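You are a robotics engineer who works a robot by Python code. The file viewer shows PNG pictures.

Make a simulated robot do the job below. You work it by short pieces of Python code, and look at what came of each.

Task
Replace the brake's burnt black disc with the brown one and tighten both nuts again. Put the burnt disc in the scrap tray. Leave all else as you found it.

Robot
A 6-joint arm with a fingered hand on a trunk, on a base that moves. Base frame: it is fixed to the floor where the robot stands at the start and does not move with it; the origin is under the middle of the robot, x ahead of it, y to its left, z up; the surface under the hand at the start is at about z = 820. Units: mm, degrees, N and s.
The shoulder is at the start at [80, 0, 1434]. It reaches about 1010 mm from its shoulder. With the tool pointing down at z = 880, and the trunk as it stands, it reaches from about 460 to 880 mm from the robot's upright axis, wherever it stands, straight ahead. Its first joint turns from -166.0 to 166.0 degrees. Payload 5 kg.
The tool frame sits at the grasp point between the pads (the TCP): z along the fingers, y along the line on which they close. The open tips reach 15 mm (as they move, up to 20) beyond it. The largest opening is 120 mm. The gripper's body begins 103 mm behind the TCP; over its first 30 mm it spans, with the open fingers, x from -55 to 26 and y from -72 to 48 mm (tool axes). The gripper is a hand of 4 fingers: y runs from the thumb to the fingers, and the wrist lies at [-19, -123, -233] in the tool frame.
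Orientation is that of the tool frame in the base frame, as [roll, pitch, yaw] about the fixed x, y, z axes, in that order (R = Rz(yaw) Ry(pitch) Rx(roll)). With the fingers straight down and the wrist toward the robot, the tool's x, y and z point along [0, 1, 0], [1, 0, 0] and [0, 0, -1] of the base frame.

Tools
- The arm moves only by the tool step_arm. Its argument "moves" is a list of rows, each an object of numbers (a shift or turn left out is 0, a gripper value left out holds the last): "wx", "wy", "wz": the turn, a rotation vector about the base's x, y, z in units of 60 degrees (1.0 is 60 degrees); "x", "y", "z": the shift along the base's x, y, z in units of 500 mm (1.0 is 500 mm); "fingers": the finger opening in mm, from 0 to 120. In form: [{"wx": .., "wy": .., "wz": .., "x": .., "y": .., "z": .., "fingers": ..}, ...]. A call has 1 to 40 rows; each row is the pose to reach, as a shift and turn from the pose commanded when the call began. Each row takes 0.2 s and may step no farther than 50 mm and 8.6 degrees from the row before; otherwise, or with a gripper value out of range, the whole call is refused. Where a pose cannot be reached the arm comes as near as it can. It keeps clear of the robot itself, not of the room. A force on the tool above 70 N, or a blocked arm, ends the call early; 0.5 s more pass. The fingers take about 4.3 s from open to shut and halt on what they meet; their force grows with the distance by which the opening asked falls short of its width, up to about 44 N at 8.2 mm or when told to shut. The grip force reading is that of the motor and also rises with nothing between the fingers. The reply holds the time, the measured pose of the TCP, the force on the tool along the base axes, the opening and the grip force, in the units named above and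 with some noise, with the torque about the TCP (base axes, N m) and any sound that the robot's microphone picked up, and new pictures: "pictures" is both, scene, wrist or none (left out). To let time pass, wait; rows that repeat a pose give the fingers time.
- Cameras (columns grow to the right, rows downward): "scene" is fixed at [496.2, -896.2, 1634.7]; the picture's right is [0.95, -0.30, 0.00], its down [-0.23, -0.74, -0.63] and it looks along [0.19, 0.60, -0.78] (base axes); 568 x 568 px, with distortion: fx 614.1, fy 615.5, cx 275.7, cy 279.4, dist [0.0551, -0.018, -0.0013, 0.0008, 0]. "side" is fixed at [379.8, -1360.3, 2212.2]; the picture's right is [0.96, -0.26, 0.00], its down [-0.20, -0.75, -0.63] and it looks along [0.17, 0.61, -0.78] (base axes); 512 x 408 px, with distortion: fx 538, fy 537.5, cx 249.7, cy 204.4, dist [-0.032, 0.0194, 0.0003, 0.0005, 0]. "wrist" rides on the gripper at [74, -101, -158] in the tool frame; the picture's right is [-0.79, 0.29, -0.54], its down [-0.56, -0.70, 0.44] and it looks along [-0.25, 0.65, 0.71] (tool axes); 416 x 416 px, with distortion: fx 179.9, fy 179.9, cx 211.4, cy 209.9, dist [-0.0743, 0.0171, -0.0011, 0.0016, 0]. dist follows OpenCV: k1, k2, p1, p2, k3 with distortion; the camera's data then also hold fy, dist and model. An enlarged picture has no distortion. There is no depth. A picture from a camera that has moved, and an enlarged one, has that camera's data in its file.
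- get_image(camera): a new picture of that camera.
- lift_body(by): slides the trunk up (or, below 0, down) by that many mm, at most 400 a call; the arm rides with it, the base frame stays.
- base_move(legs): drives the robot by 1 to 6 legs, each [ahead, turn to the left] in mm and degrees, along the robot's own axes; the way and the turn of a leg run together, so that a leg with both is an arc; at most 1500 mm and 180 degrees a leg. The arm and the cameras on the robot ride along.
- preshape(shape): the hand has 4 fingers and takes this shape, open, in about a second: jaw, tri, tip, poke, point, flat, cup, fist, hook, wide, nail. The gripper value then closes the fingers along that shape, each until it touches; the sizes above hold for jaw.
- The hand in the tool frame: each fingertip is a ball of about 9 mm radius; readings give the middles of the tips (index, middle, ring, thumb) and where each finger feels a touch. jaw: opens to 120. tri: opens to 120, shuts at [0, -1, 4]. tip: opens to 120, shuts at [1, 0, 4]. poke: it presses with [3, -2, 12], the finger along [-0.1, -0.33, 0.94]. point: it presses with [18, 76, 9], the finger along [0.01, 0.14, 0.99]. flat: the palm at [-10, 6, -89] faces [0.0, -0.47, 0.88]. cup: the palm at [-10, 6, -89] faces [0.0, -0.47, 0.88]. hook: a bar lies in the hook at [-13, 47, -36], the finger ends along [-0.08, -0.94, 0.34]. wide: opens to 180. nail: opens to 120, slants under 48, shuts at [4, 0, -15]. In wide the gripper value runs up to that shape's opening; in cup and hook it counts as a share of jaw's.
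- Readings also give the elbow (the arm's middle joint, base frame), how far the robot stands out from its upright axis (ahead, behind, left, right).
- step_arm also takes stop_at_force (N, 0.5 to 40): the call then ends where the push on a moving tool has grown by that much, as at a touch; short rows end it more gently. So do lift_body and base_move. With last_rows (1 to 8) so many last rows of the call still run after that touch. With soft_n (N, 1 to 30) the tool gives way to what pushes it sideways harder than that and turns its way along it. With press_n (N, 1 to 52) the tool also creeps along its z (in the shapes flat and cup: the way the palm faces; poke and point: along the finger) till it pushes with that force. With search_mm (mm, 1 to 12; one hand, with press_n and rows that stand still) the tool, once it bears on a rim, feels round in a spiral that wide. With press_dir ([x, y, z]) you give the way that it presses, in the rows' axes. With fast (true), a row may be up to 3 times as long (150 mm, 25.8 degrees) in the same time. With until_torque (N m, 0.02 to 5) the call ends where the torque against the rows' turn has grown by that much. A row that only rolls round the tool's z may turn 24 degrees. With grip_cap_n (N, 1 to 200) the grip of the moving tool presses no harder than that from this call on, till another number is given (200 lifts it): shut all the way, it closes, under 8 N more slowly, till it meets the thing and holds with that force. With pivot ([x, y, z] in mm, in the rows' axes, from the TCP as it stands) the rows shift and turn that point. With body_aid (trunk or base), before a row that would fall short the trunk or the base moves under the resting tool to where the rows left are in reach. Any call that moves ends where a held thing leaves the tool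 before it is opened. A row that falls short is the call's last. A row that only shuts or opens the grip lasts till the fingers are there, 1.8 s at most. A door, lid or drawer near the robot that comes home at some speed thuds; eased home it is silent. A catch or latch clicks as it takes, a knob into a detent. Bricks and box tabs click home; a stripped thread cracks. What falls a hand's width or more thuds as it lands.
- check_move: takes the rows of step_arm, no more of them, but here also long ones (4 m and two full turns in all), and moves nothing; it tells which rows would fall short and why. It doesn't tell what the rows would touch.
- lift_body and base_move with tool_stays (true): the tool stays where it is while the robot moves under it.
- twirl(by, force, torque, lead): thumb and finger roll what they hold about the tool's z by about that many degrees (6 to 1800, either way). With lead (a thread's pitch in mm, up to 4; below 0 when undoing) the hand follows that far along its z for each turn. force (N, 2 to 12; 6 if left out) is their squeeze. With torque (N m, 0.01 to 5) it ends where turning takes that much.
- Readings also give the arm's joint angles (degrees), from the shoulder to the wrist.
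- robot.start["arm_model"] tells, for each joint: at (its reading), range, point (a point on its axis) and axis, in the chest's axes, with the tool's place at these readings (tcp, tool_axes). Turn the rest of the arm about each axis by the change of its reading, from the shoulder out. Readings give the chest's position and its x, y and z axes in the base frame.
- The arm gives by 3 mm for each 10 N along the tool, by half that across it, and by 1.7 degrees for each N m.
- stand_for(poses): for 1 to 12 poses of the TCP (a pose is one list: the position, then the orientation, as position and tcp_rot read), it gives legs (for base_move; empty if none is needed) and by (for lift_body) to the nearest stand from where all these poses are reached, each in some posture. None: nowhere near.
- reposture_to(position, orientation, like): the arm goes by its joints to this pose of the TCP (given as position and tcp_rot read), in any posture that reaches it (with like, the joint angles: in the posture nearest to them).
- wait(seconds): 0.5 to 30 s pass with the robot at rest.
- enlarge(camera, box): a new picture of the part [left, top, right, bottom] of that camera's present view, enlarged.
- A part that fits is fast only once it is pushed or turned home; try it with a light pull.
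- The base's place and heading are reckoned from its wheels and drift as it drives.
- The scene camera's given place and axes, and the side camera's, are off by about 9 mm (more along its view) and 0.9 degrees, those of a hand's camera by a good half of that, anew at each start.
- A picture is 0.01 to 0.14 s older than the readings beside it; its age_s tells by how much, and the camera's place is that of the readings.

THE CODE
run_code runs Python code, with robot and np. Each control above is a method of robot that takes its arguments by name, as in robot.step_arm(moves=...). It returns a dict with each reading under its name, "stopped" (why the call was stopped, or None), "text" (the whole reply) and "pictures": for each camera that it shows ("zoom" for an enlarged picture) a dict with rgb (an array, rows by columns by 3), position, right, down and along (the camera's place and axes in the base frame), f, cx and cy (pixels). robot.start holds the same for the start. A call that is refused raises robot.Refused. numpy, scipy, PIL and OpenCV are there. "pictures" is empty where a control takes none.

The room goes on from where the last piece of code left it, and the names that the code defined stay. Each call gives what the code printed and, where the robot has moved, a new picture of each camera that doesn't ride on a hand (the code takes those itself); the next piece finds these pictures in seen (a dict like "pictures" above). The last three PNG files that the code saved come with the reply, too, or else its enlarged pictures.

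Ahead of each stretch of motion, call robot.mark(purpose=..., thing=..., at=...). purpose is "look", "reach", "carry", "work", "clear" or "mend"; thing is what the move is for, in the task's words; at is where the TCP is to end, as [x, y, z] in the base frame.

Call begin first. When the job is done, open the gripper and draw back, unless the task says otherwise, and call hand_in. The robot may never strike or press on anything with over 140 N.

Request:
begin()

```text
The code runs in /workdir/runs/start0.
time: 0.0
position: [667.6, -258.1, 1124.1]
tcp_rot: [-180.0, 0.0, 90.0]
force: [0.6, 0.4, 0.2]
torque: [0.0, -0.01, 0.0]
opening: 119.7
grip_force: 0.1
shape: jaw
fingertips: [[7.6, 68.2, 4.2], [-14.9, 69.5, 5.1], [-36.7, 69.0, -0.6], [-0.1, -68.9, 2.1]]
joint angles: [30.9, 37.7, 0.0, 99.2, 18.5, -103.3, -21.2]
elbow: [319.3, -144.4, 1135.4]
trunk travel left (down, up): [-713.0, 127.0]
robot x, y, heading: [-1.4, -3.7, -0.3]
stands out: [758.0, 296.0, 338.0, 338.0]
chest position: [0.8, 0.2, 1433.1]
chest axes: [[1.0, 0.0, -0.0001], [0.0, 1.0, 0.0001], [0.0001, -0.0001, 1.0]]
at 0 s; pictures: scene, side
```

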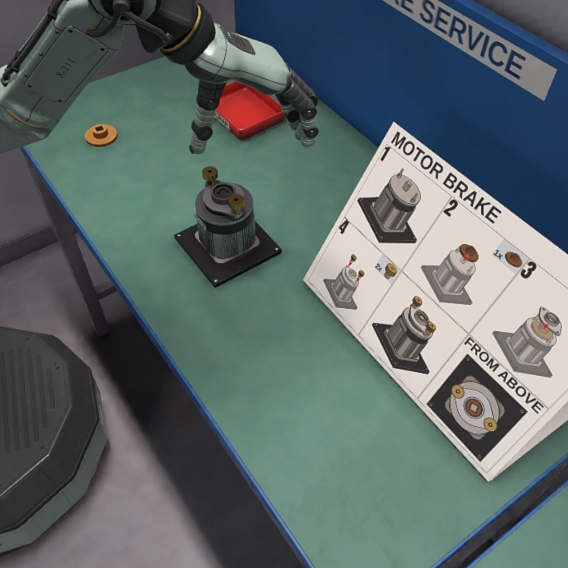

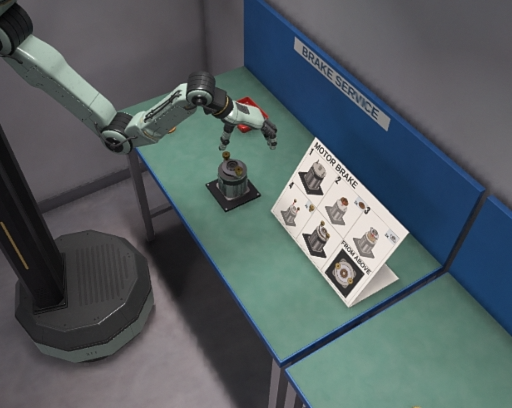

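```python
from PIL import Image
import cv2, json
def save(p,name):
    Image.fromarray(np.asarray(p['rgb']).astype(np.uint8)).save(name)
def zoom(cam,box,name):
    r=robot.enlarge(camera=cam,box=box)
    p=r['pictures']['zoom']; save(p,name); return p
z1=zoom('scene',[170,155,290,290],'z1.png')
z2=zoom('scene',[300,120,568,390],'z2.png')
z3=zoom('scene',[360,280,568,490],'z3.png')
print({k:(v if k!='rgb' else v.shape) for k,v in z1.items()})
print(robot.start.keys()); print(robot.start['arm_model'])
```

```text
{'position': array([ 496.2, -896.2, 1634.7]), 'right': array([ 0.9549, -0.2969,  0.    ]), 'down': array([-0.2309, -0.7428, -0.6284]), 'along': array([ 0.1866,  0.6001, -0.7779]), 'f': 2596.8, 'cx': 476.9, 'cy': 523.1, 'age_s': 0.09, 'rgb': (568, 568, 3)}
dict_keys(['stopped', 'text', 'time', 'position', 'tcp_rot', 'force', 'torque', 'opening', 'grip_force', 'shape', 'fingertips', 'joint angles', 'elbow', 'trunk travel left (down, up)', 'robot x, y, heading', 'stands out', 'chest position', 'chest axes', 'pictures', 'arm_model'])
{'at': [30.89, 37.71, 0.0, 99.16, 18.49, -103.3, -21.17], 'range': [[-164.0, 164.0], [-66.0, 124.0], [0.0, 0.0], [2.0, 147.0], [-164.0, 164.0], [-115.0, 115.0], [-172.0, 172.0]], 'point': [[79.9, 0.2, 105.1], [79.9, 0.1, 0.1], [144.0, -38.2, -96.5], [319.9, -143.5, -298.3], [407.9, -196.1, -245.3], [543.5, -277.2, -76.6], [585.6, -277.3, -132.5]], 'axis': [[0.0001, -0.0001, -1.0], [-0.5134, -0.8581, 0.0], [0.0, 0.0, 0.0], [-0.5134, -0.8581, 0.0], [0.5866, -0.3509, 0.7299], [-0.2883, -0.9327, -0.2167], [0.6016, -0.0003, -0.7988]], 'slides': [False, False, False, False, False, False, False], 'tcp': [666.3, -257.9, -309.7], 'tool_axes': [[-0.0003, 1.0, -0.0006], [1.0, 0.0003, -0.0003], [-0.0003, -0.0006, -1.0]]}
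at 0 s; pictures: z1.png, z2.png, z3.png
```

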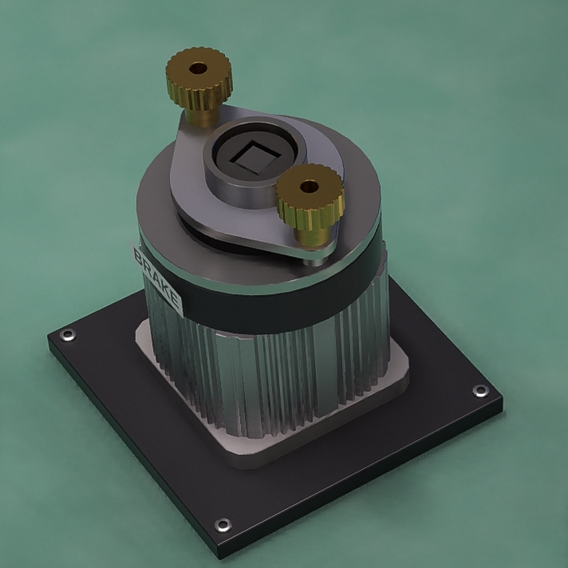

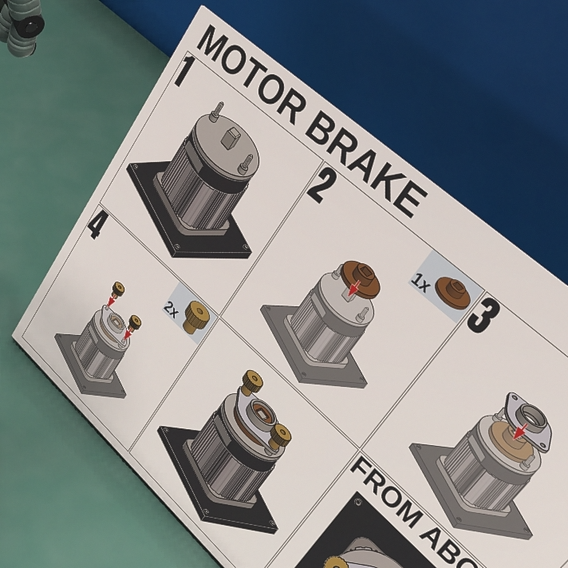

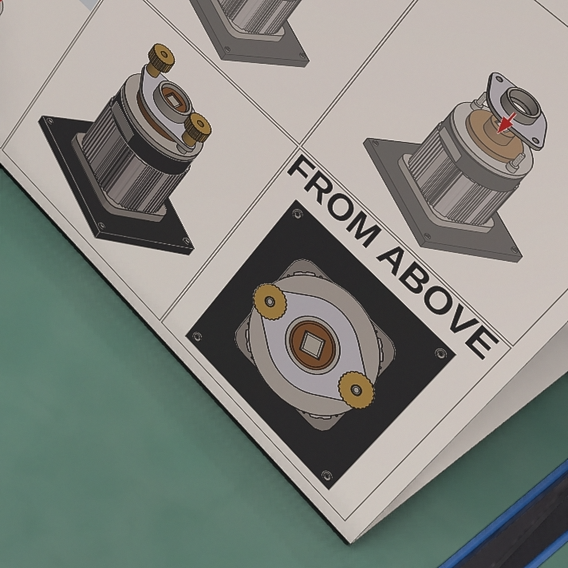

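```python
z4=zoom('scene',[350,150,445,245],'z4.png')
z5=zoom('scene',[415,215,530,330],'z5.png')
z6=zoom('scene',[60,95,140,175],'z6.png')
```

```text
at 0 s; pictures: z4.png, z5.png, z6.png
```

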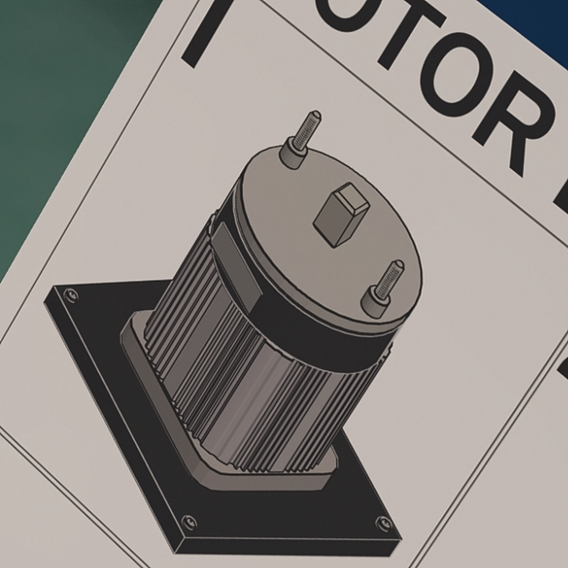

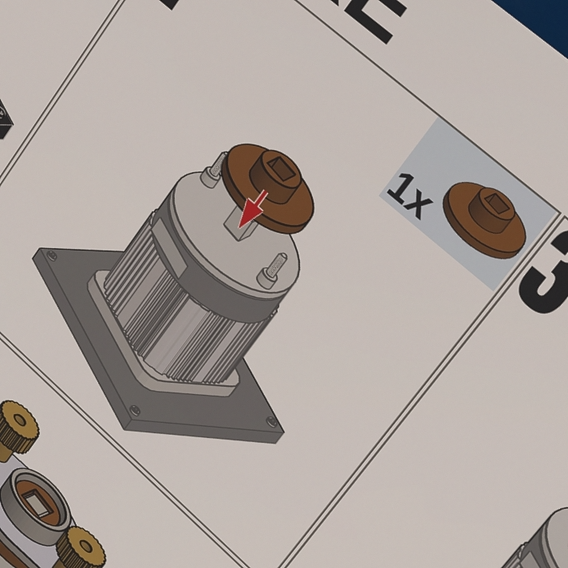

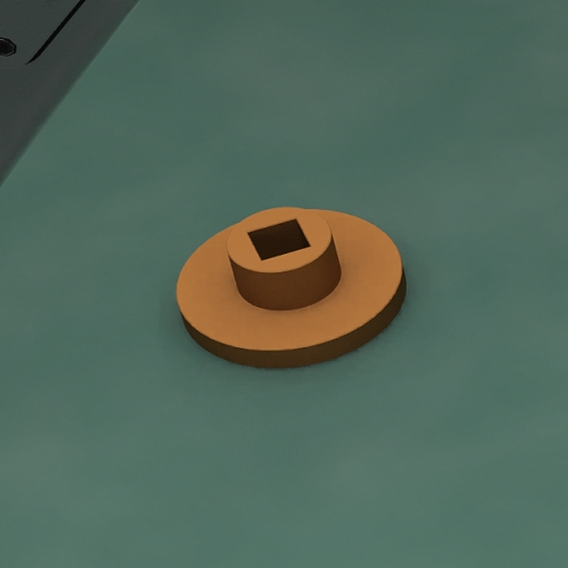

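```python
z7=zoom('side',[198,145,268,215],'z7.png')
r=robot.get_image(camera='wrist'); w0=r['pictures']['wrist']; save(w0,'w0.png')
print({k:(v if k!='rgb' else v.shape) for k,v in w0.items()})
z8=zoom('scene',[185,155,265,235],'z8.png')
```

```text
{'position': array([ 568.5, -184.3, 1283.5]), 'right': array([ 0.2878, -0.7884,  0.5436]), 'down': array([-0.7001, -0.5606, -0.4424]), 'along': array([ 0.6535, -0.2532, -0.7133]), 'f': 179.9, 'cx': 211.4, 'cy': 209.9, 'fy': 179.9, 'dist': array([-0.0743,  0.0171, -0.0011,  0.0016,  0.    ]), 'model': 'radial', 'age_s': 0.077, 'rgb': (416, 416, 3)}
at 0 s; pictures: z7.png, w0.png, z8.png
```

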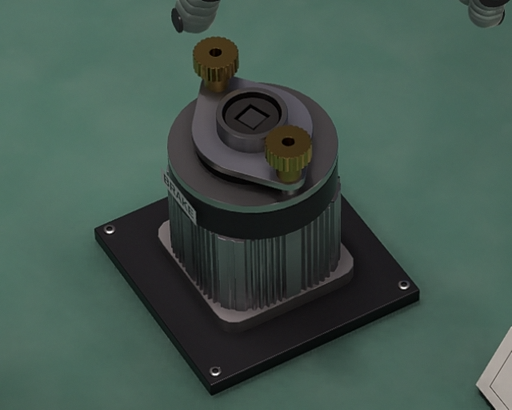

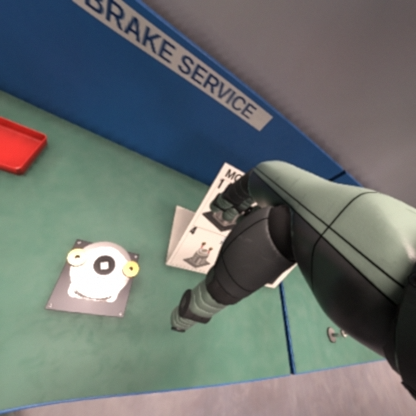

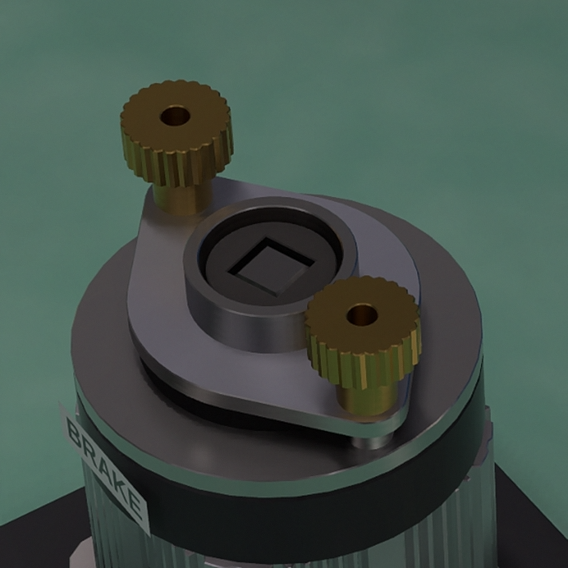

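```python
z9=zoom('wrist',[40,215,150,325],'z9.png')
print({k:(v if k!='rgb' else v.shape) for k,v in z9.items()})
z10=zoom('scene',[205,70,295,160],'z10.png')
z11=zoom('scene',[170,30,330,190],'z11.png')
def ray(p,u,v):
    f=p['f']; fy=p.get('fy',f)
    if 'dist' in p:
        K=np.array([[f,0,p['cx']],[0,fy,p['cy']],[0,0,1]])
        x,y=cv2.undistortPoints(np.array([[[u,v]]],float),K,np.array(p['dist'],float))[0,0]
    else:
        x,y=(u-p['cx'])/f,(v-p['cy'])/fy
    d=x*np.array(p['right'])+y*np.array(p['down'])+np.array(p['along'])
    return np.array(p['position'],float),d/np.linalg.norm(d)
def onz(p,u,v,z):
    o,d=ray(p,u,v); return o+d*(z-o[2])/d[2]
def tri(*obs):
    A=np.zeros((3,3));b=np.zeros(3);rs=[]
    for p,u,v in obs:
        o,d=ray(p,u,v);M=np.eye(3)-np.outer(d,d);A+=M;b+=M@o;rs.append((o,M))
    X=np.linalg.solve(A,b)
    return X,[round(float(np.linalg.norm(M@(X-o))),1) for o,M in rs]
def proj(p,X):
    X=np.atleast_2d(X)-np.array(p['position'])
    c=np.stack([X@np.array(p['right']),X@np.array(p['down']),X@np.array(p['along'])],1)
    f=p['f']; fy=p.get('fy',f)
    K=np.array([[f,0,p['cx']],[0,fy,p['cy']],[0,0,1]])
    uv,_=cv2.projectPoints(c,np.zeros(3),np.zeros(3),K,np.array(p.get('dist',np.zeros(5)),float))
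    return uv[:,0]
np.set_printoptions(precision=2,suppress=True)
print('base screws',[onz(z1,*uv,828) for uv in [(68,334),(223,524),(481,390)]])
print('base screws side',[onz(z7,*uv,828) for uv in [(109,229),(215,371),(404,284)]])
print('nutA',tri((z8,175,115),(z7,215,52)),'nutB',tri((z8,362,314),(z7,288,141)))
```

```text
{'position': array([ 568.5, -184.3, 1283.5]), 'right': array([ 0.2878, -0.7884,  0.5436]), 'down': array([-0.7001, -0.5606, -0.4424]), 'along': array([ 0.6535, -0.2532, -0.7133]), 'f': 600.8, 'cx': 623.0, 'cy': -9.9, 'age_s': 0.077, 'rgb': (416, 416, 3)}
base screws [array([ 554.66, -123.88,  828.  ]), array([ 592.78, -244.23,  828.  ]), array([ 712.5 , -206.32,  828.  ])]
base screws side [array([ 560.68, -151.52,  828.  ]), array([ 595.42, -271.31,  828.  ]), array([ 715.79, -237.48,  828.  ])]
nutA (array([ 593.02, -316.35, 1127.45]), [2.1, 2.1]) nutB (array([ 599.19, -433.55, 1184.91]), [2.8, 2.8])
at 0 s; pictures: z9.png, z10.png, z11.png
```

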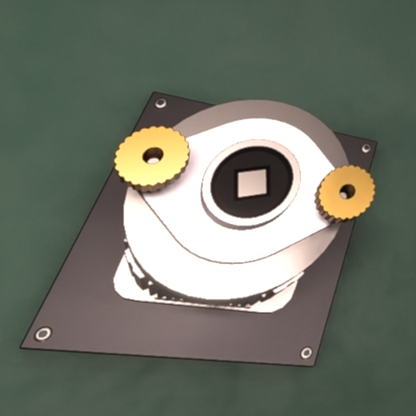

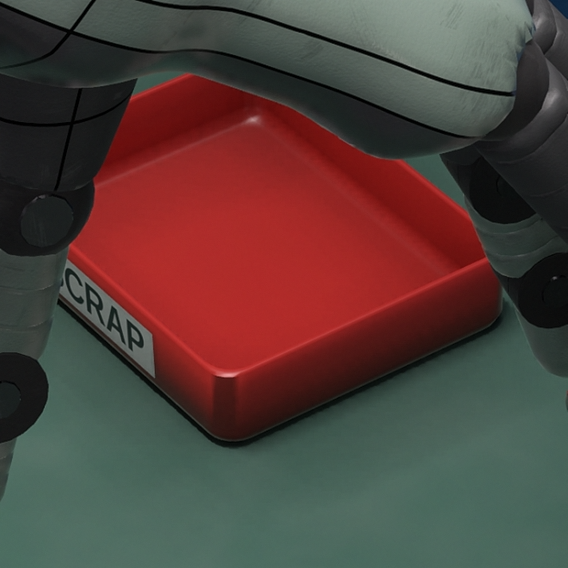

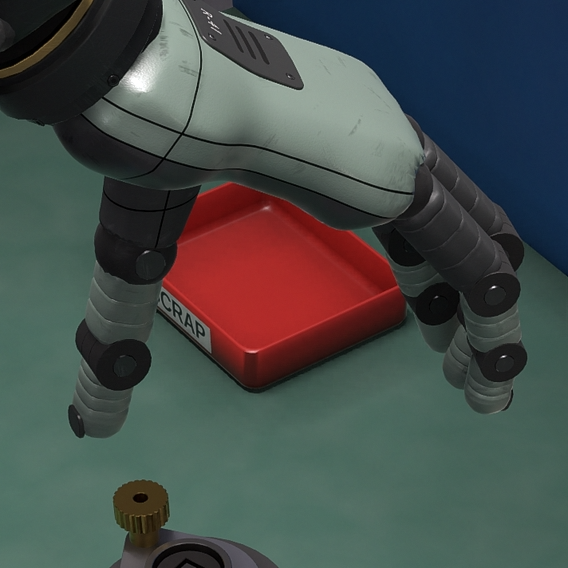

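```python
print('nutA',tri((z8,175,115),(z9,152.5,154.5)),'nutB',tri((z8,362,314),(z9,347,191)))
print('sq',tri((z8,270,272),(z9,253,183)))
for a,b in [((68,334),(43,333)),((223,524),(306,353)),((481,390),(366,148))]:
    print(tri((z1,*a),(z9,*b)), onz(z9,*b,828))
print(onz(z9,160,103,828))
print('disc',onz(z6,279,239,840), onz(z6,290,279,826))
print('tray',[onz(z10,*uv,820) for uv in [(230,445),(503,318)]], onz(z10,255,120,822))
print(robot.start['text'])
```

```text
nutA (array([ 624.68, -131.16,  965.22]), [3.5, 3.5]) nutB (array([ 648.08, -206.85,  964.77]), [2.7, 2.7])
sq (array([ 636.07, -169.6 ,  947.51]), [3.4, 3.4])
(array([ 557.85, -126.82,  830.6 ]), [3.4, 3.4]) [ 561.19 -126.87  828.  ]
(array([ 594.5 , -246.89,  831.29]), [2.1, 2.1]) [ 596.81 -247.5   828.  ]
(array([ 712.86, -211.14,  834.4 ]), [2.0, 2.0]) [ 717.06 -211.44  828.  ]
[680.99 -90.97 828.  ]
disc [458.57 203.42 840.  ] [458.62 203.03 826.  ]
tray [array([733.07, 105.17, 820.  ]), array([839.54, 143.03, 820.  ])] [789.1  276.19 822.  ]
time: 0.0
position: [667.6, -258.1, 1124.1]
tcp_rot: [-180.0, 0.0, 90.0]
force: [0.6, 0.4, 0.2]
torque: [0.0, -0.01, 0.0]
opening: 119.7
grip_force: 0.1
shape: jaw
fingertips: [[7.6, 68.2, 4.2], [-14.9, 69.5, 5.1], [-36.7, 69.0, -0.6], [-0.1, -68.9, 2.1]]
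joint angles: [30.9, 37.7, 0.0, 99.2, 18.5, -103.3, -21.2]
elbow: [319.3, -144.4, 1135.4]
trunk travel left (down, up): [-713.0, 127.0]
robot x, y, heading: [-1.4, -3.7, -0.3]
stands out: [758.0, 296.0, 338.0, 338.0]
chest position: [0.8, 0.2, 1433.1]
chest axes: [[1.0, 0.0, -0.0001], [0.0, 1.0, 0.0001], [0.0001, -0.0001, 1.0]]
at 0 s; pictures: none, as the robot has not moved
```

```python
from scipy.spatial.transform import Rotation as Rot
from scipy.optimize import least_squares
def circ(c,r,n=90):
    t=np.linspace(0,2*np.pi,n); return np.stack([c[0]+r*np.cos(t),c[1]+r*np.sin(t),c[2]+0*t],1)
def square(c,s,ang):
    t=np.radians(ang+45+90*np.arange(5)); r=s/np.sqrt(2)
    return np.stack([c[0]+r*np.cos(t),c[1]+r*np.sin(t),c[2]+0*t],1)
def overlay(p,curves,name,s=2,pts=()):
    im=cv2.resize(np.asarray(p['rgb']).astype(np.uint8),None,fx=s,fy=s,interpolation=cv2.INTER_CUBIC)
    im=(255*(im/255.)**0.7).astype(np.uint8)
    for c in curves:
        uv=(proj(p,c)+0.5)*s-0.5
        cv2.polylines(im,[np.round(uv*16).astype(np.int32)],False,(0,255,255),1,cv2.LINE_AA,4)
    for X in pts:
        uv=(proj(p,X)[0]+0.5)*s-0.5
        cv2.drawMarker(im,tuple(int(round(a)) for a in uv),(255,0,0),cv2.MARKER_CROSS,12,1)
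    Image.fromarray(im).save(name)
A=onz(z8,175,115,965);B=onz(z8,362,314,965);C=(A+B)/2
print(A,B,np.linalg.norm(A-B),np.degrees(np.arctan2(*(A-B)[[1,0]])))
def at(P,z): return np.array([P[0],P[1],z],float)
cs=[]
for P in (A,B): cs+=[circ(at(P,965),13),circ(at(P,954),13),circ(at(P,940),7),circ(at(P,965),3.4),circ(at(P,928),5)]
cs+=[circ(at(C,952),20),circ(at(C,952),17),circ(at(C,940),20),circ(at(C,928),48)]
overlay(z8,cs,'o1.png')
D=onz(z6,279,239,840)
overlay(z6,[circ(at(D,840),15),circ(at(D,826),15),circ(at(D,826),32),circ(at(D,820),32)],'o2.png')
```

```text
[ 621.16 -131.65  965.  ] [ 645.23 -207.88  965.  ] 79.9348014514412 107.52386145466708
at 0 s; pictures: o1.png, o2.png
```

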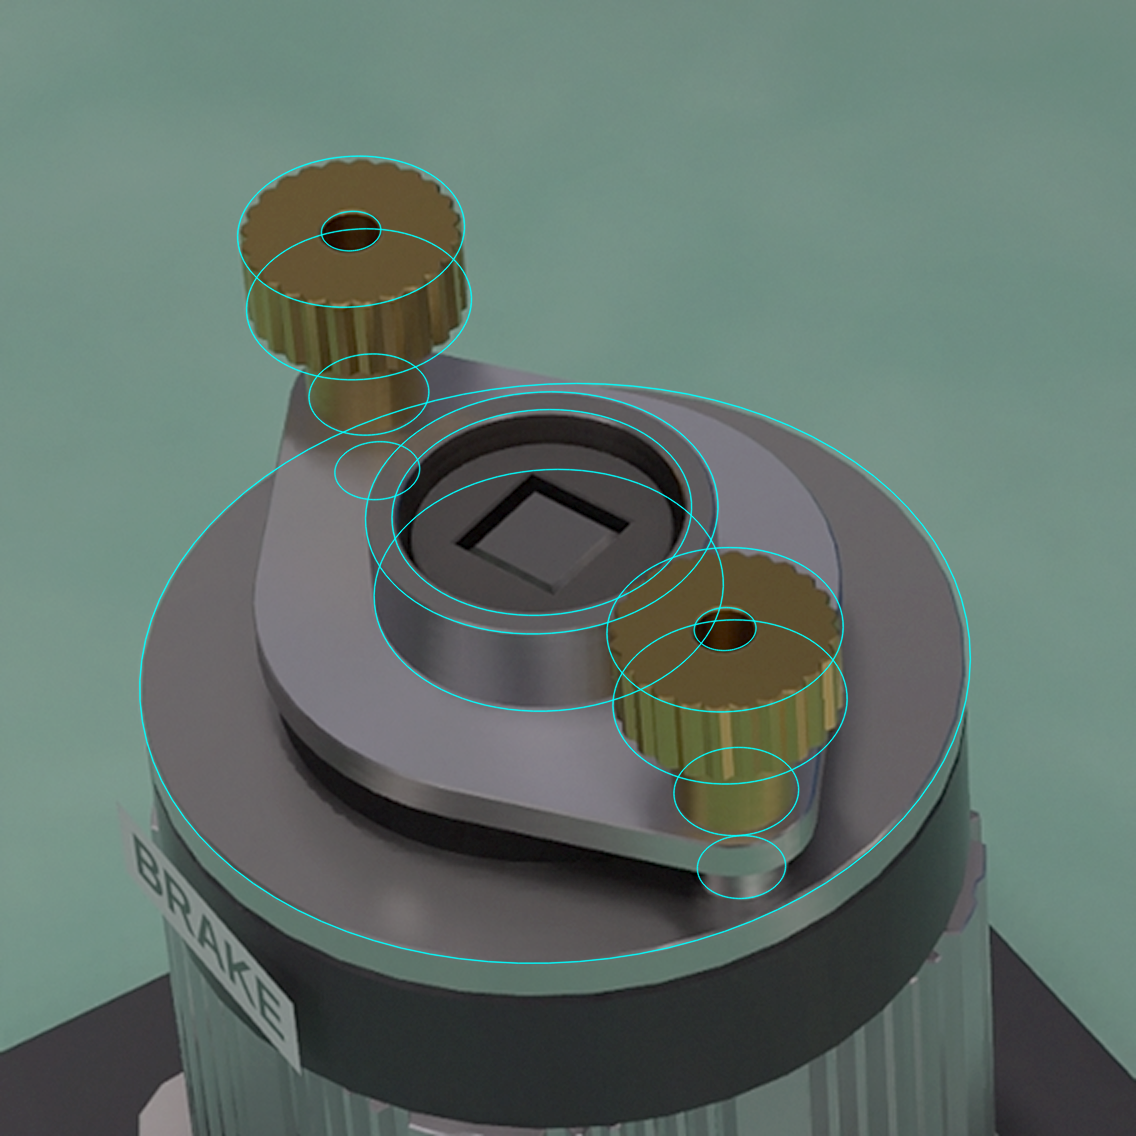

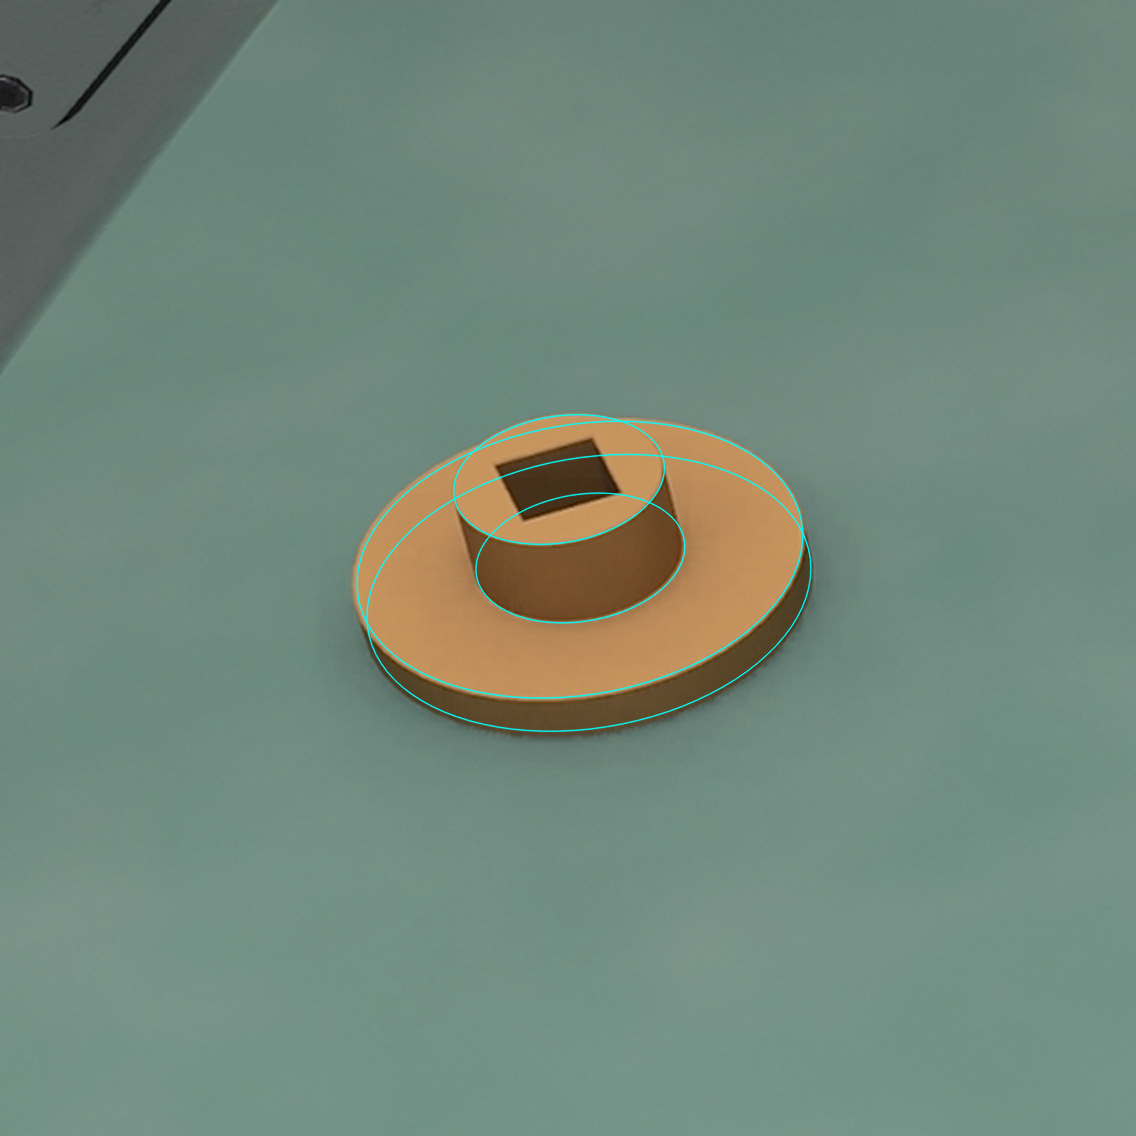

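```python
def sqang(P):
    P=np.array(P); e=np.roll(P,-1,0)-P
    a=np.degrees(np.arctan2(e[:,1],e[:,0]))
    m=np.degrees(np.angle(np.sum(np.exp(4j*np.radians(a))))/4)
    return m,(a+45)%90-45,np.linalg.norm(e,axis=1),P.mean(0)
print('brown',sqang([onz(z6,(u+.5)/2-.5,(v+.5)/2-.5,840) for u,v in [(494,465),(593,437),(623,492),(523,521)]]))
print('black',sqang([onz(z8,(u+.5)/2-.5,(v+.5)/2-.5,948) for u,v in [(455,544),(532,473),(631,525),(554,597)]]))
print('black wrist',sqang([onz(z9,u,v,946) for u,v in [(238,171),(266,169),(267,194),(239,198)]]))
def Rtool(a): # a: heading of the tool's y in the base plane
    return Rot.from_euler('xyz',[180,0,90+a],degrees=True)
S=dict(p=np.array(robot.start['position'],float),R=Rot.from_euler('xyz',robot.start['tcp_rot'],degrees=True),f=120.)
def row(dp,rv,f=None):
    d=dict(x=float(dp[0]/500),y=float(dp[1]/500),z=float(dp[2]/500),wx=float(rv[0]/60),wy=float(rv[1]/60),wz=float(rv[2]/60))
    if f is not None: d['fingers']=float(f)
    return d
def chk(poses):
    rows=[row(np.array(p)-S['p'],(Rtool(a)*S['R'].inv()).as_rotvec(degrees=True)) for p,a in poses]
    print(robot.check_move(moves=rows)['text'])
chk([([625,-131,1020],17.5),([625,-131,963],17.5),([625,-131,1020],17.5),([600,-10,1000],17.5),([600,-10,843],17.5),([600,-10,1000],17.5),([648,-207,1000],17.5),([648,-207,963],17.5),([648,-207,1000],17.5),([670,10,1000],17.5),([670,10,843],17.5),([670,10,1000],17.5),([762,190,950],17.5),([762,190,845],17.5),([762,190,950],17.5),([458,203,900],17.5),([458,203,838],17.5),([458,203,838],-10),([458,203,838],50)])
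```

```text
brown (np.float64(9.536188182741716), array([ 9.03, 10.03,  9.47,  9.62]), array([14.71, 14.36, 14.81, 14.48]), array([458.53, 203.39, 840.  ]))
black (np.float64(37.221444575226904), array([38.18, 36.38, 38.15, 36.18]), array([14.33, 14.61, 14.38, 14.61]), array([ 633.22, -169.38,  948.  ]))
black wrist (np.float64(36.42977234985217), array([33.12, 37.75, 36.41, 38.42]), array([11.39, 11.79, 11.21, 12.45]), array([ 639.79, -169.3 ,  946.  ]))
every row is in reach
fingertips at the last pose, as now bent (base frame): [[494.0, 260.0, 834.0], [512.0, 247.0, 833.0], [529.0, 233.0, 838.0], [413.0, 150.0, 836.0]]
at 0 s; pictures: scene, side
```

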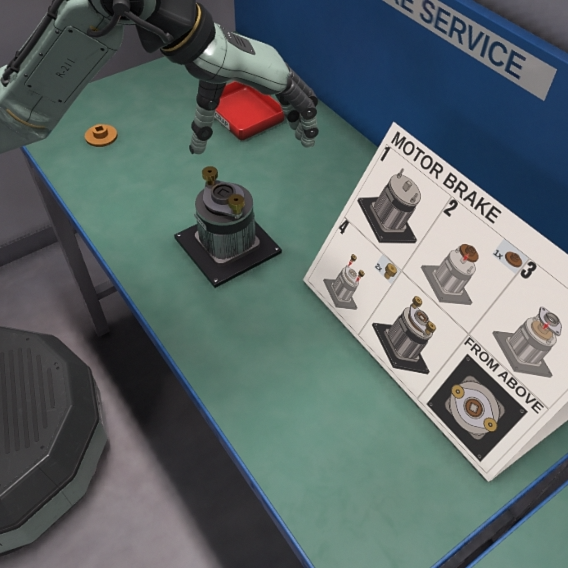

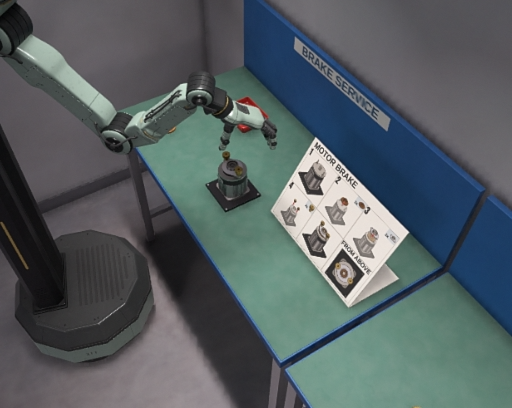

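```python
sc=seen['scene']
print('edge',onz(sc,24,148,820),onz(sc,160,350,820),onz(sc,311,567,820))
print('board',onz(sc,305,282,820),onz(sc,489,482,820), tri((sc,394,122),(w0,226,163)))
r=robot.get_image(camera='wrist'); print(r.keys()); print(r['text'])
print(proj(sc,np.array([[610,-330,820],[620,-400,820],[530,-40,820],[600,-10,820],[720,-30,820]],float)))
```

```text
edge [304.17 211.32 820.  ] [ 477.58 -348.97  820.  ] [ 598.26 -713.71  820.  ]
board [ 737.49 -287.91  820.  ] [ 860.35 -683.84  820.  ] (array([ 876.71, -245.48, 1085.15]), [0.1, 0.1])
dict_keys(['stopped', 'text', 'taken', 'pictures'])
taken
[[239.01 319.69]
 [256.98 353.44]
 [157.29 208.85]
 [190.53 190.71]
 [253.34 184.92]]
at 0 s; pictures: none, as the robot has not moved
```

```python
LOG=[]
def upd(r,show=True):
    S['r']=r; LOG.append({k:v for k,v in r.items() if k!='pictures'})
    S['pm']=np.array(r['position'],float); S['Rm']=Rot.from_euler('xyz',r['tcp_rot'],degrees=True)
    if show:
        skip=('joint angles','elbow','trunk','robot x','stands out','chest')
        print('\n'.join(l for l in r['text'].split('\n') if not l.startswith(skip)))
    return r
def resync(): S['p']=S['pm'].copy()
def path(way,R1=None,f=None,vmax=42.,acc=12.,blend=40.,frange=(0,1),rrange=(0,1)):
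    """rows along a polyline with rounded corners, eased at both ends"""
    P=[S['p'].copy()]+[np.array(w,float) for w in way]
    pts=[P[0]]
    for i in range(1,len(P)-1):
        a,b,c=P[i-1],P[i],P[i+1]
        la,lc=np.linalg.norm(a-b),np.linalg.norm(c-b)
        ra=min(blend,la*(0.5 if i>1 else 0.9)); rc=min(blend,lc*(0.5 if i<len(P)-2 else 0.9))
        s=b+(a-b)/la*ra; e=b+(c-b)/lc*rc
        for t in np.linspace(0,1,20): pts.append((1-t)**2*s+2*t*(1-t)*b+t*t*e)
    pts.append(P[-1]); pts=np.array(pts)
    s=np.r_[0,np.cumsum(np.linalg.norm(np.diff(pts,axis=0),axis=1))]; L=max(s[-1],1e-6)
    R1=S['R'] if R1 is None else R1
    rv=(R1*S['R'].inv()).as_rotvec(degrees=True)
    ss=np.linspace(0,L,400); v=np.minimum(vmax,np.sqrt(2*acc*np.minimum(ss,L-ss)+ (acc/2)**2))
    T=np.r_[0,np.cumsum(np.diff(ss)/((v[1:]+v[:-1])/2))]
    n=max(1,int(np.ceil(T[-1])))
    while True:
        sk=np.interp(np.arange(1,n+1)/n*T[-1],T,ss); u=sk/L
        ur=np.clip((u-rrange[0])/(rrange[1]-rrange[0]),0,1)
        if np.max(np.diff(np.r_[0,ur]))*np.linalg.norm(rv)<=8: break
        n+=1
    rows=[]
    for k in range(n):
        p=np.array([np.interp(sk[k],s,pts[:,j]) for j in range(3)])
        rows.append(row(p-P[0],rv*ur[k],f if (f is not None and u[k]>=frange[0]) else None))
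    return rows,P[-1],R1
def go(way,R1=None,f=None,show=True,hold=0,opts={},**kw):
    rows,p1,R1=path(way,R1,f,**kw)
    rows+= [rows[-1]]*hold
    r=upd(robot.step_arm(moves=rows,**opts),show)
    S['R']=R1; S['p']=p1
    if r['stopped']: resync(); print('STOPPED',r['stopped'])
    return r
def zoom_at(cam,X,half,name):
    p=robot.get_image(camera=cam)['pictures'][cam]
    u,v=proj(p,np.array(X,float))[0]; H,W=p['rgb'].shape[:2]
    u=np.clip(u,half,W-half); v=np.clip(v,half,H-half)
    z=zoom(cam,[int(round(u-half)),int(round(v-half)),int(round(u-half))+2*half,int(round(v-half))+2*half],name)
    z=dict(z); z['tp']=S['pm'].copy(); z['tR']=S['Rm']; z['tips']=np.array(S['r']['fingertips']); z['cam']=cam
    return z
robot.mark(purpose='reach',thing='near nut',at=[648,-207,963])
upd(robot.preshape(shape='tip'))
go([[648,-207,1050],[648,-207,1000]],Rtool(17.5),f=50,vmax=22,acc=6)
a1=zoom_at('scene',[642,-190,975],48,'a1.png')
a2=zoom_at('wrist',[640,-180,965],75,'a2.png')
w1=robot.get_image(camera='wrist')['pictures']['wrist']; save(w1,'w1.png')
```

```text
time: 0.9
position: [667.4, -258.2, 1124.3]
tcp_rot: [-180.0, 0.0, 90.0]
force: [0.0, -0.4, 0.4]
torque: [-0.01, 0.0, 0.0]
opening: 116.1
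grip_force: 0.0
shape: tip
fingertips: [[0.9, 64.5, 4.9], [-12.5, -3.8, -49.1], [-33.2, -8.0, -62.7], [0.4, -69.8, 2.1]]
time: 3.3
position: [646.8, -206.1, 998.5]
tcp_rot: [-179.9, 0.0, 107.4]
force: [-0.2, 0.2, 0.3]
torque: [0.01, 0.01, -0.01]
opening: 49.0
grip_force: 0.0
shape: tip
fingertips: [[-0.3, 34.4, 4.8], [-11.9, -3.6, -56.6], [-33.3, -8.9, -64.5], [-0.5, -35.4, 3.0]]
joints allow a turn about the tool's z of: [120.0, -60.0]
at 3 s; pictures: scene, side, a1.png, a2.png, w1.png
```

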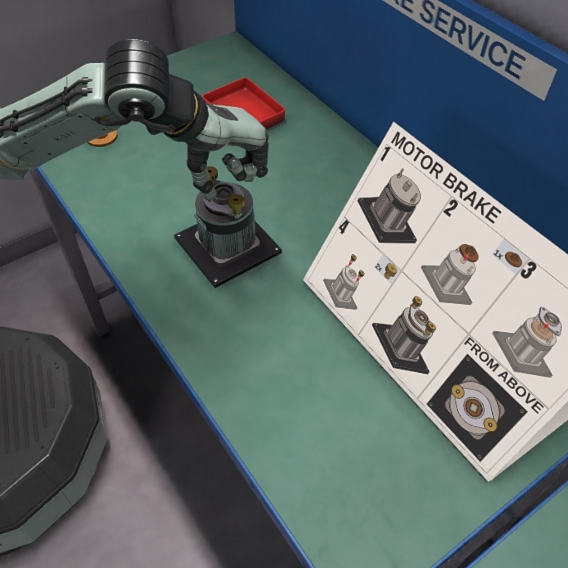

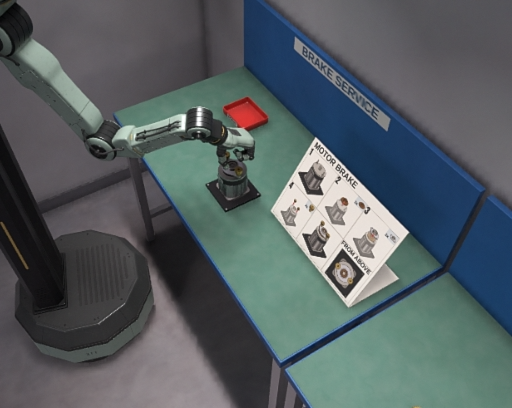

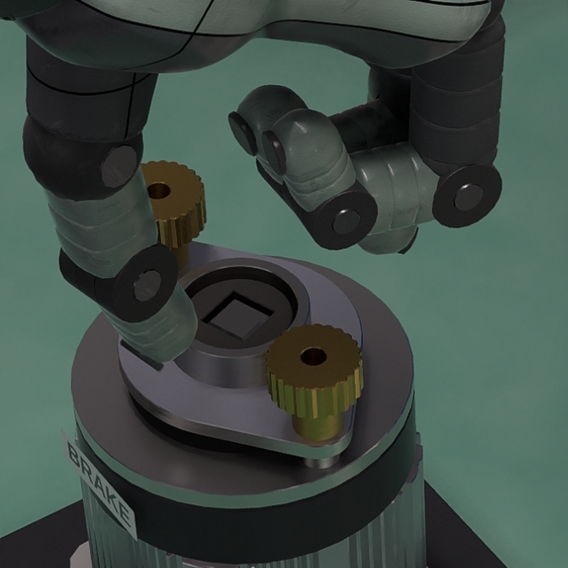

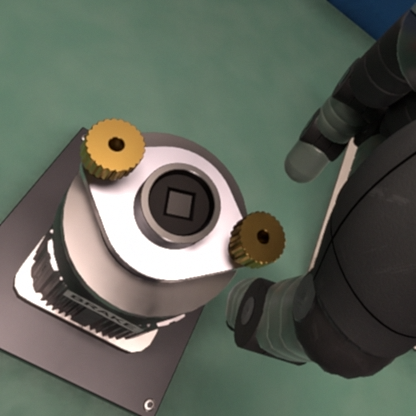

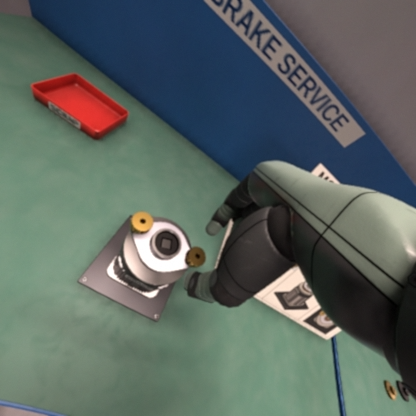

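```python
def ball(p,c,r=9):
    d=c-np.array(p['position']); d/=np.linalg.norm(d)
    e1=np.cross(d,[0,0,1.]); e1/=np.linalg.norm(e1); e2=np.cross(d,e1)
    t=np.linspace(0,2*np.pi,60)[:,None]; return c+r*(np.cos(t)*e1+np.sin(t)*e2)
def tipsw(z): return z['tp']+z['tR'].apply(z['tips'])
a3=zoom_at('wrist',[645,-207,985],42,'a3.png')
for z,n,s in((a1,'o1.png',2),(a3,'o2.png',2),(a2,'o3.png',2)):
    overlay(z,[ball(z,t) for t in tipsw(z)],n,s=s,pts=list(tipsw(z)))
print('A',tri((z8,175,115),(z9,152.5,154.5),(a2,116,144)),'B',tri((z8,362,314),(z9,347,191),(a2,263,237)))
print('A',tri((z9,152.5,154.5),(a2,116,144)),'B',tri((z9,347,191),(a2,263,237)))
print((proj(a1,tipsw(a1))+.5)*2-.5,(proj(a3,tipsw(a3))+.5)*2-.5)
print(a2['position'],a3['position'],w1['position'],S['pm']+S['Rm'].apply([74,-101,-158]))
```

```text
A (array([ 624.53, -131.68,  965.56]), [3.4, 3.6, 0.5]) B (array([ 647.79, -207.08,  964.64]), [2.4, 3.1, 0.7])
A (array([ 630.57, -129.48,  952.84]), [0.5, 0.5]) B (array([ 652.86, -208.37,  955.71]), [1.0, 1.0])
[[848.53 438.36]
 [627.72 227.05]
 [683.09 288.42]
 [391.36 637.56]] [[ 539.19  145.68]
 [ 906.57  273.79]
 [1136.68  416.92]
 [ 368.85  656.95]]
[ 529.2 -166.2 1159.3] [ 529.2 -166.2 1159.3] [ 529.2 -166.2 1159.3] [ 528.56 -165.61 1156.68]
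at 3 s; pictures: o1.png, o2.png, o3.png
```

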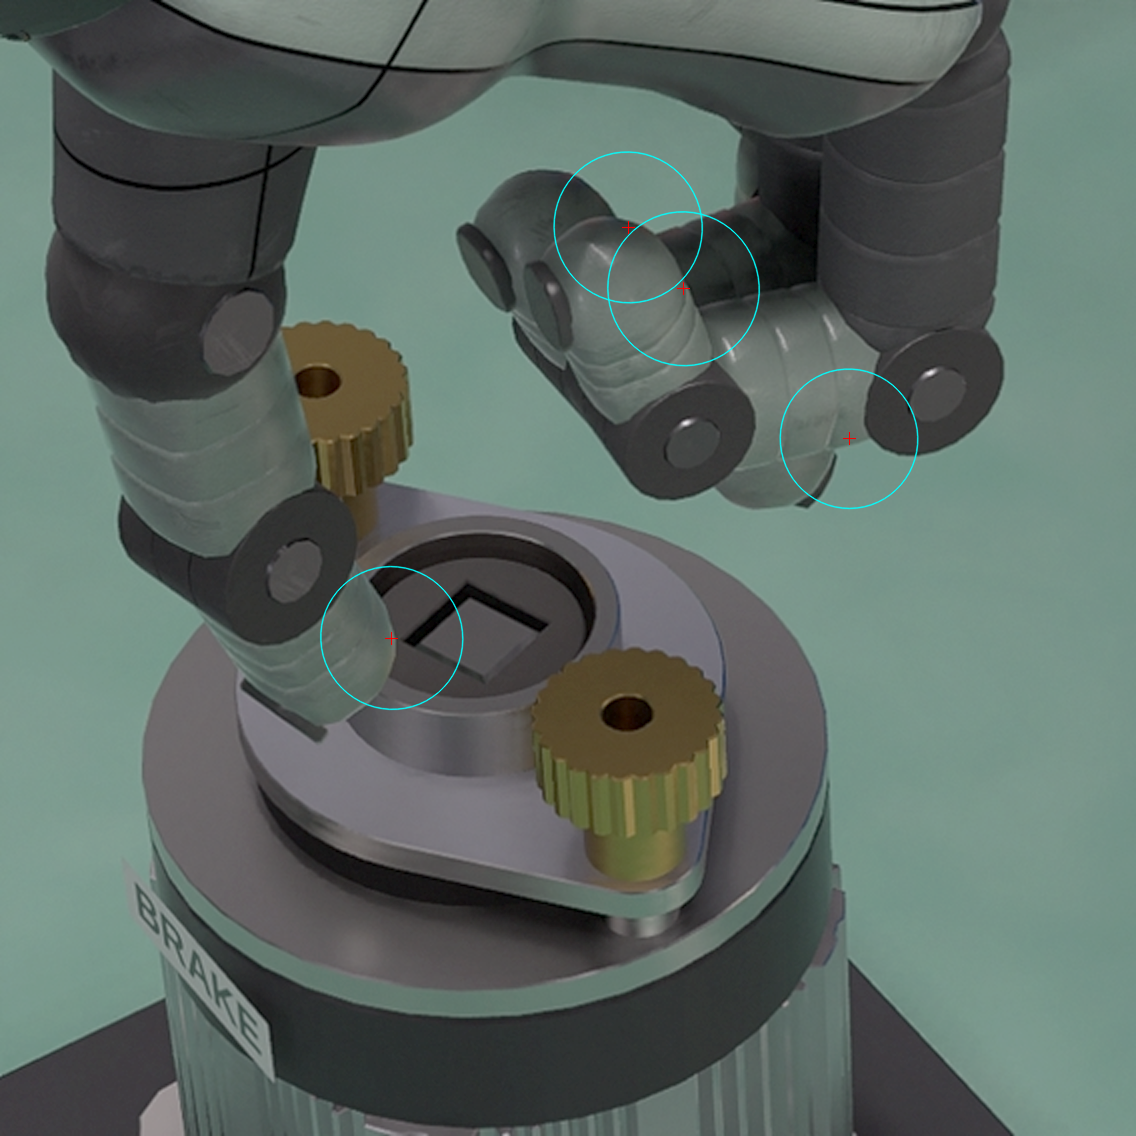

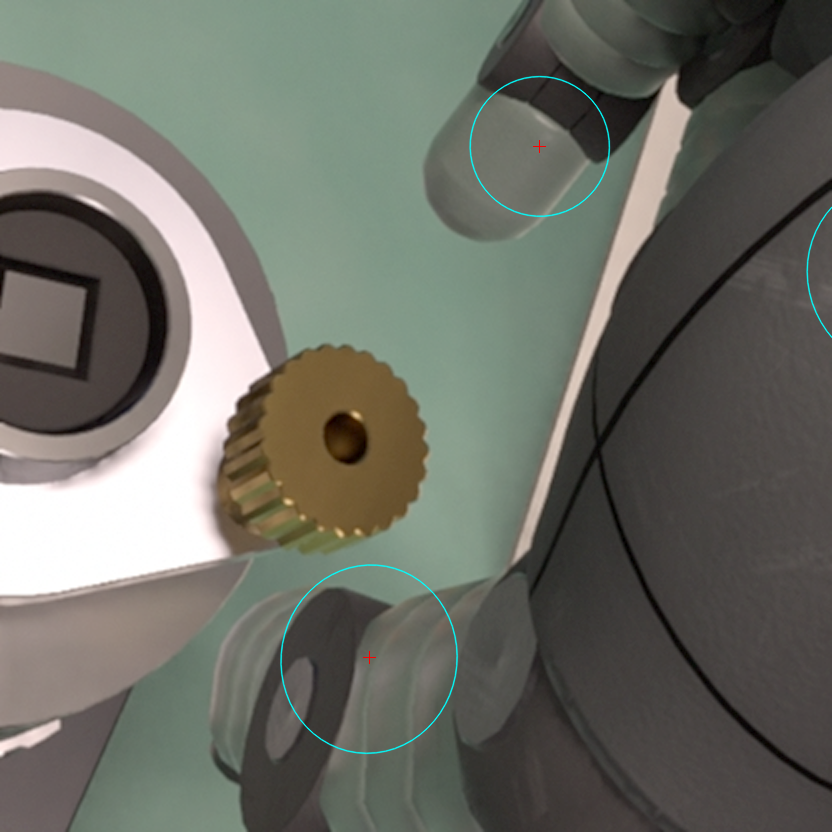

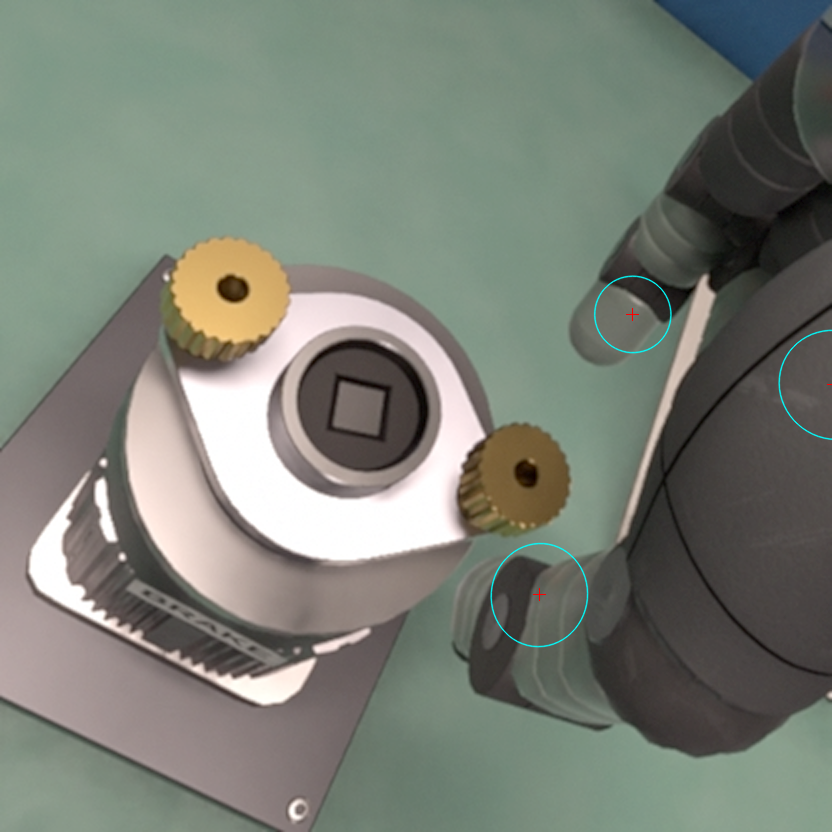

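```python
def camR(p): return np.stack([p['right'],p['down'],p['along']],1)
z9=dict(z9); z9.update(tp=np.array(robot.start['position']),tR=Rot.from_euler('xyz',robot.start['tcp_rot'],degrees=True),cam='wrist',tips=np.array(robot.start['fingertips']))
w0=dict(w0); w0.update({k:z9[k] for k in ('tp','tR','cam','tips')})
w1=dict(w1); w1.update({k:a2[k] for k in ('tp','tR','cam','tips')})
for z in (z9,a2): print(z['tR'].inv().apply(z['position']-z['tp']), (z['tR'].inv()*Rot.from_matrix(camR(z))).as_rotvec(degrees=True))
def tag(p,c): p=dict(p); p['cam']=c; return p
z1,z6,z8,z10,z11,sc=[tag(p,'scene') for p in (z1,z6,z8,z10,z11,sc)]; z7=tag(z7,'side')
b1=zoom_at('wrist',[762,190,835],55,'b1.png')
b2=zoom_at('scene',[762,190,835],48,'b2.png')
b3=zoom_at('wrist',[610,-180,850],55,'b3.png')
```

```text
[  73.8  -99.1 -159.4] [-34.97  48.09 140.51]
[  73.24 -100.57 -160.62] [-34.75  48.15 140.56]
at 3 s; pictures: b1.png, b2.png, b3.png
```

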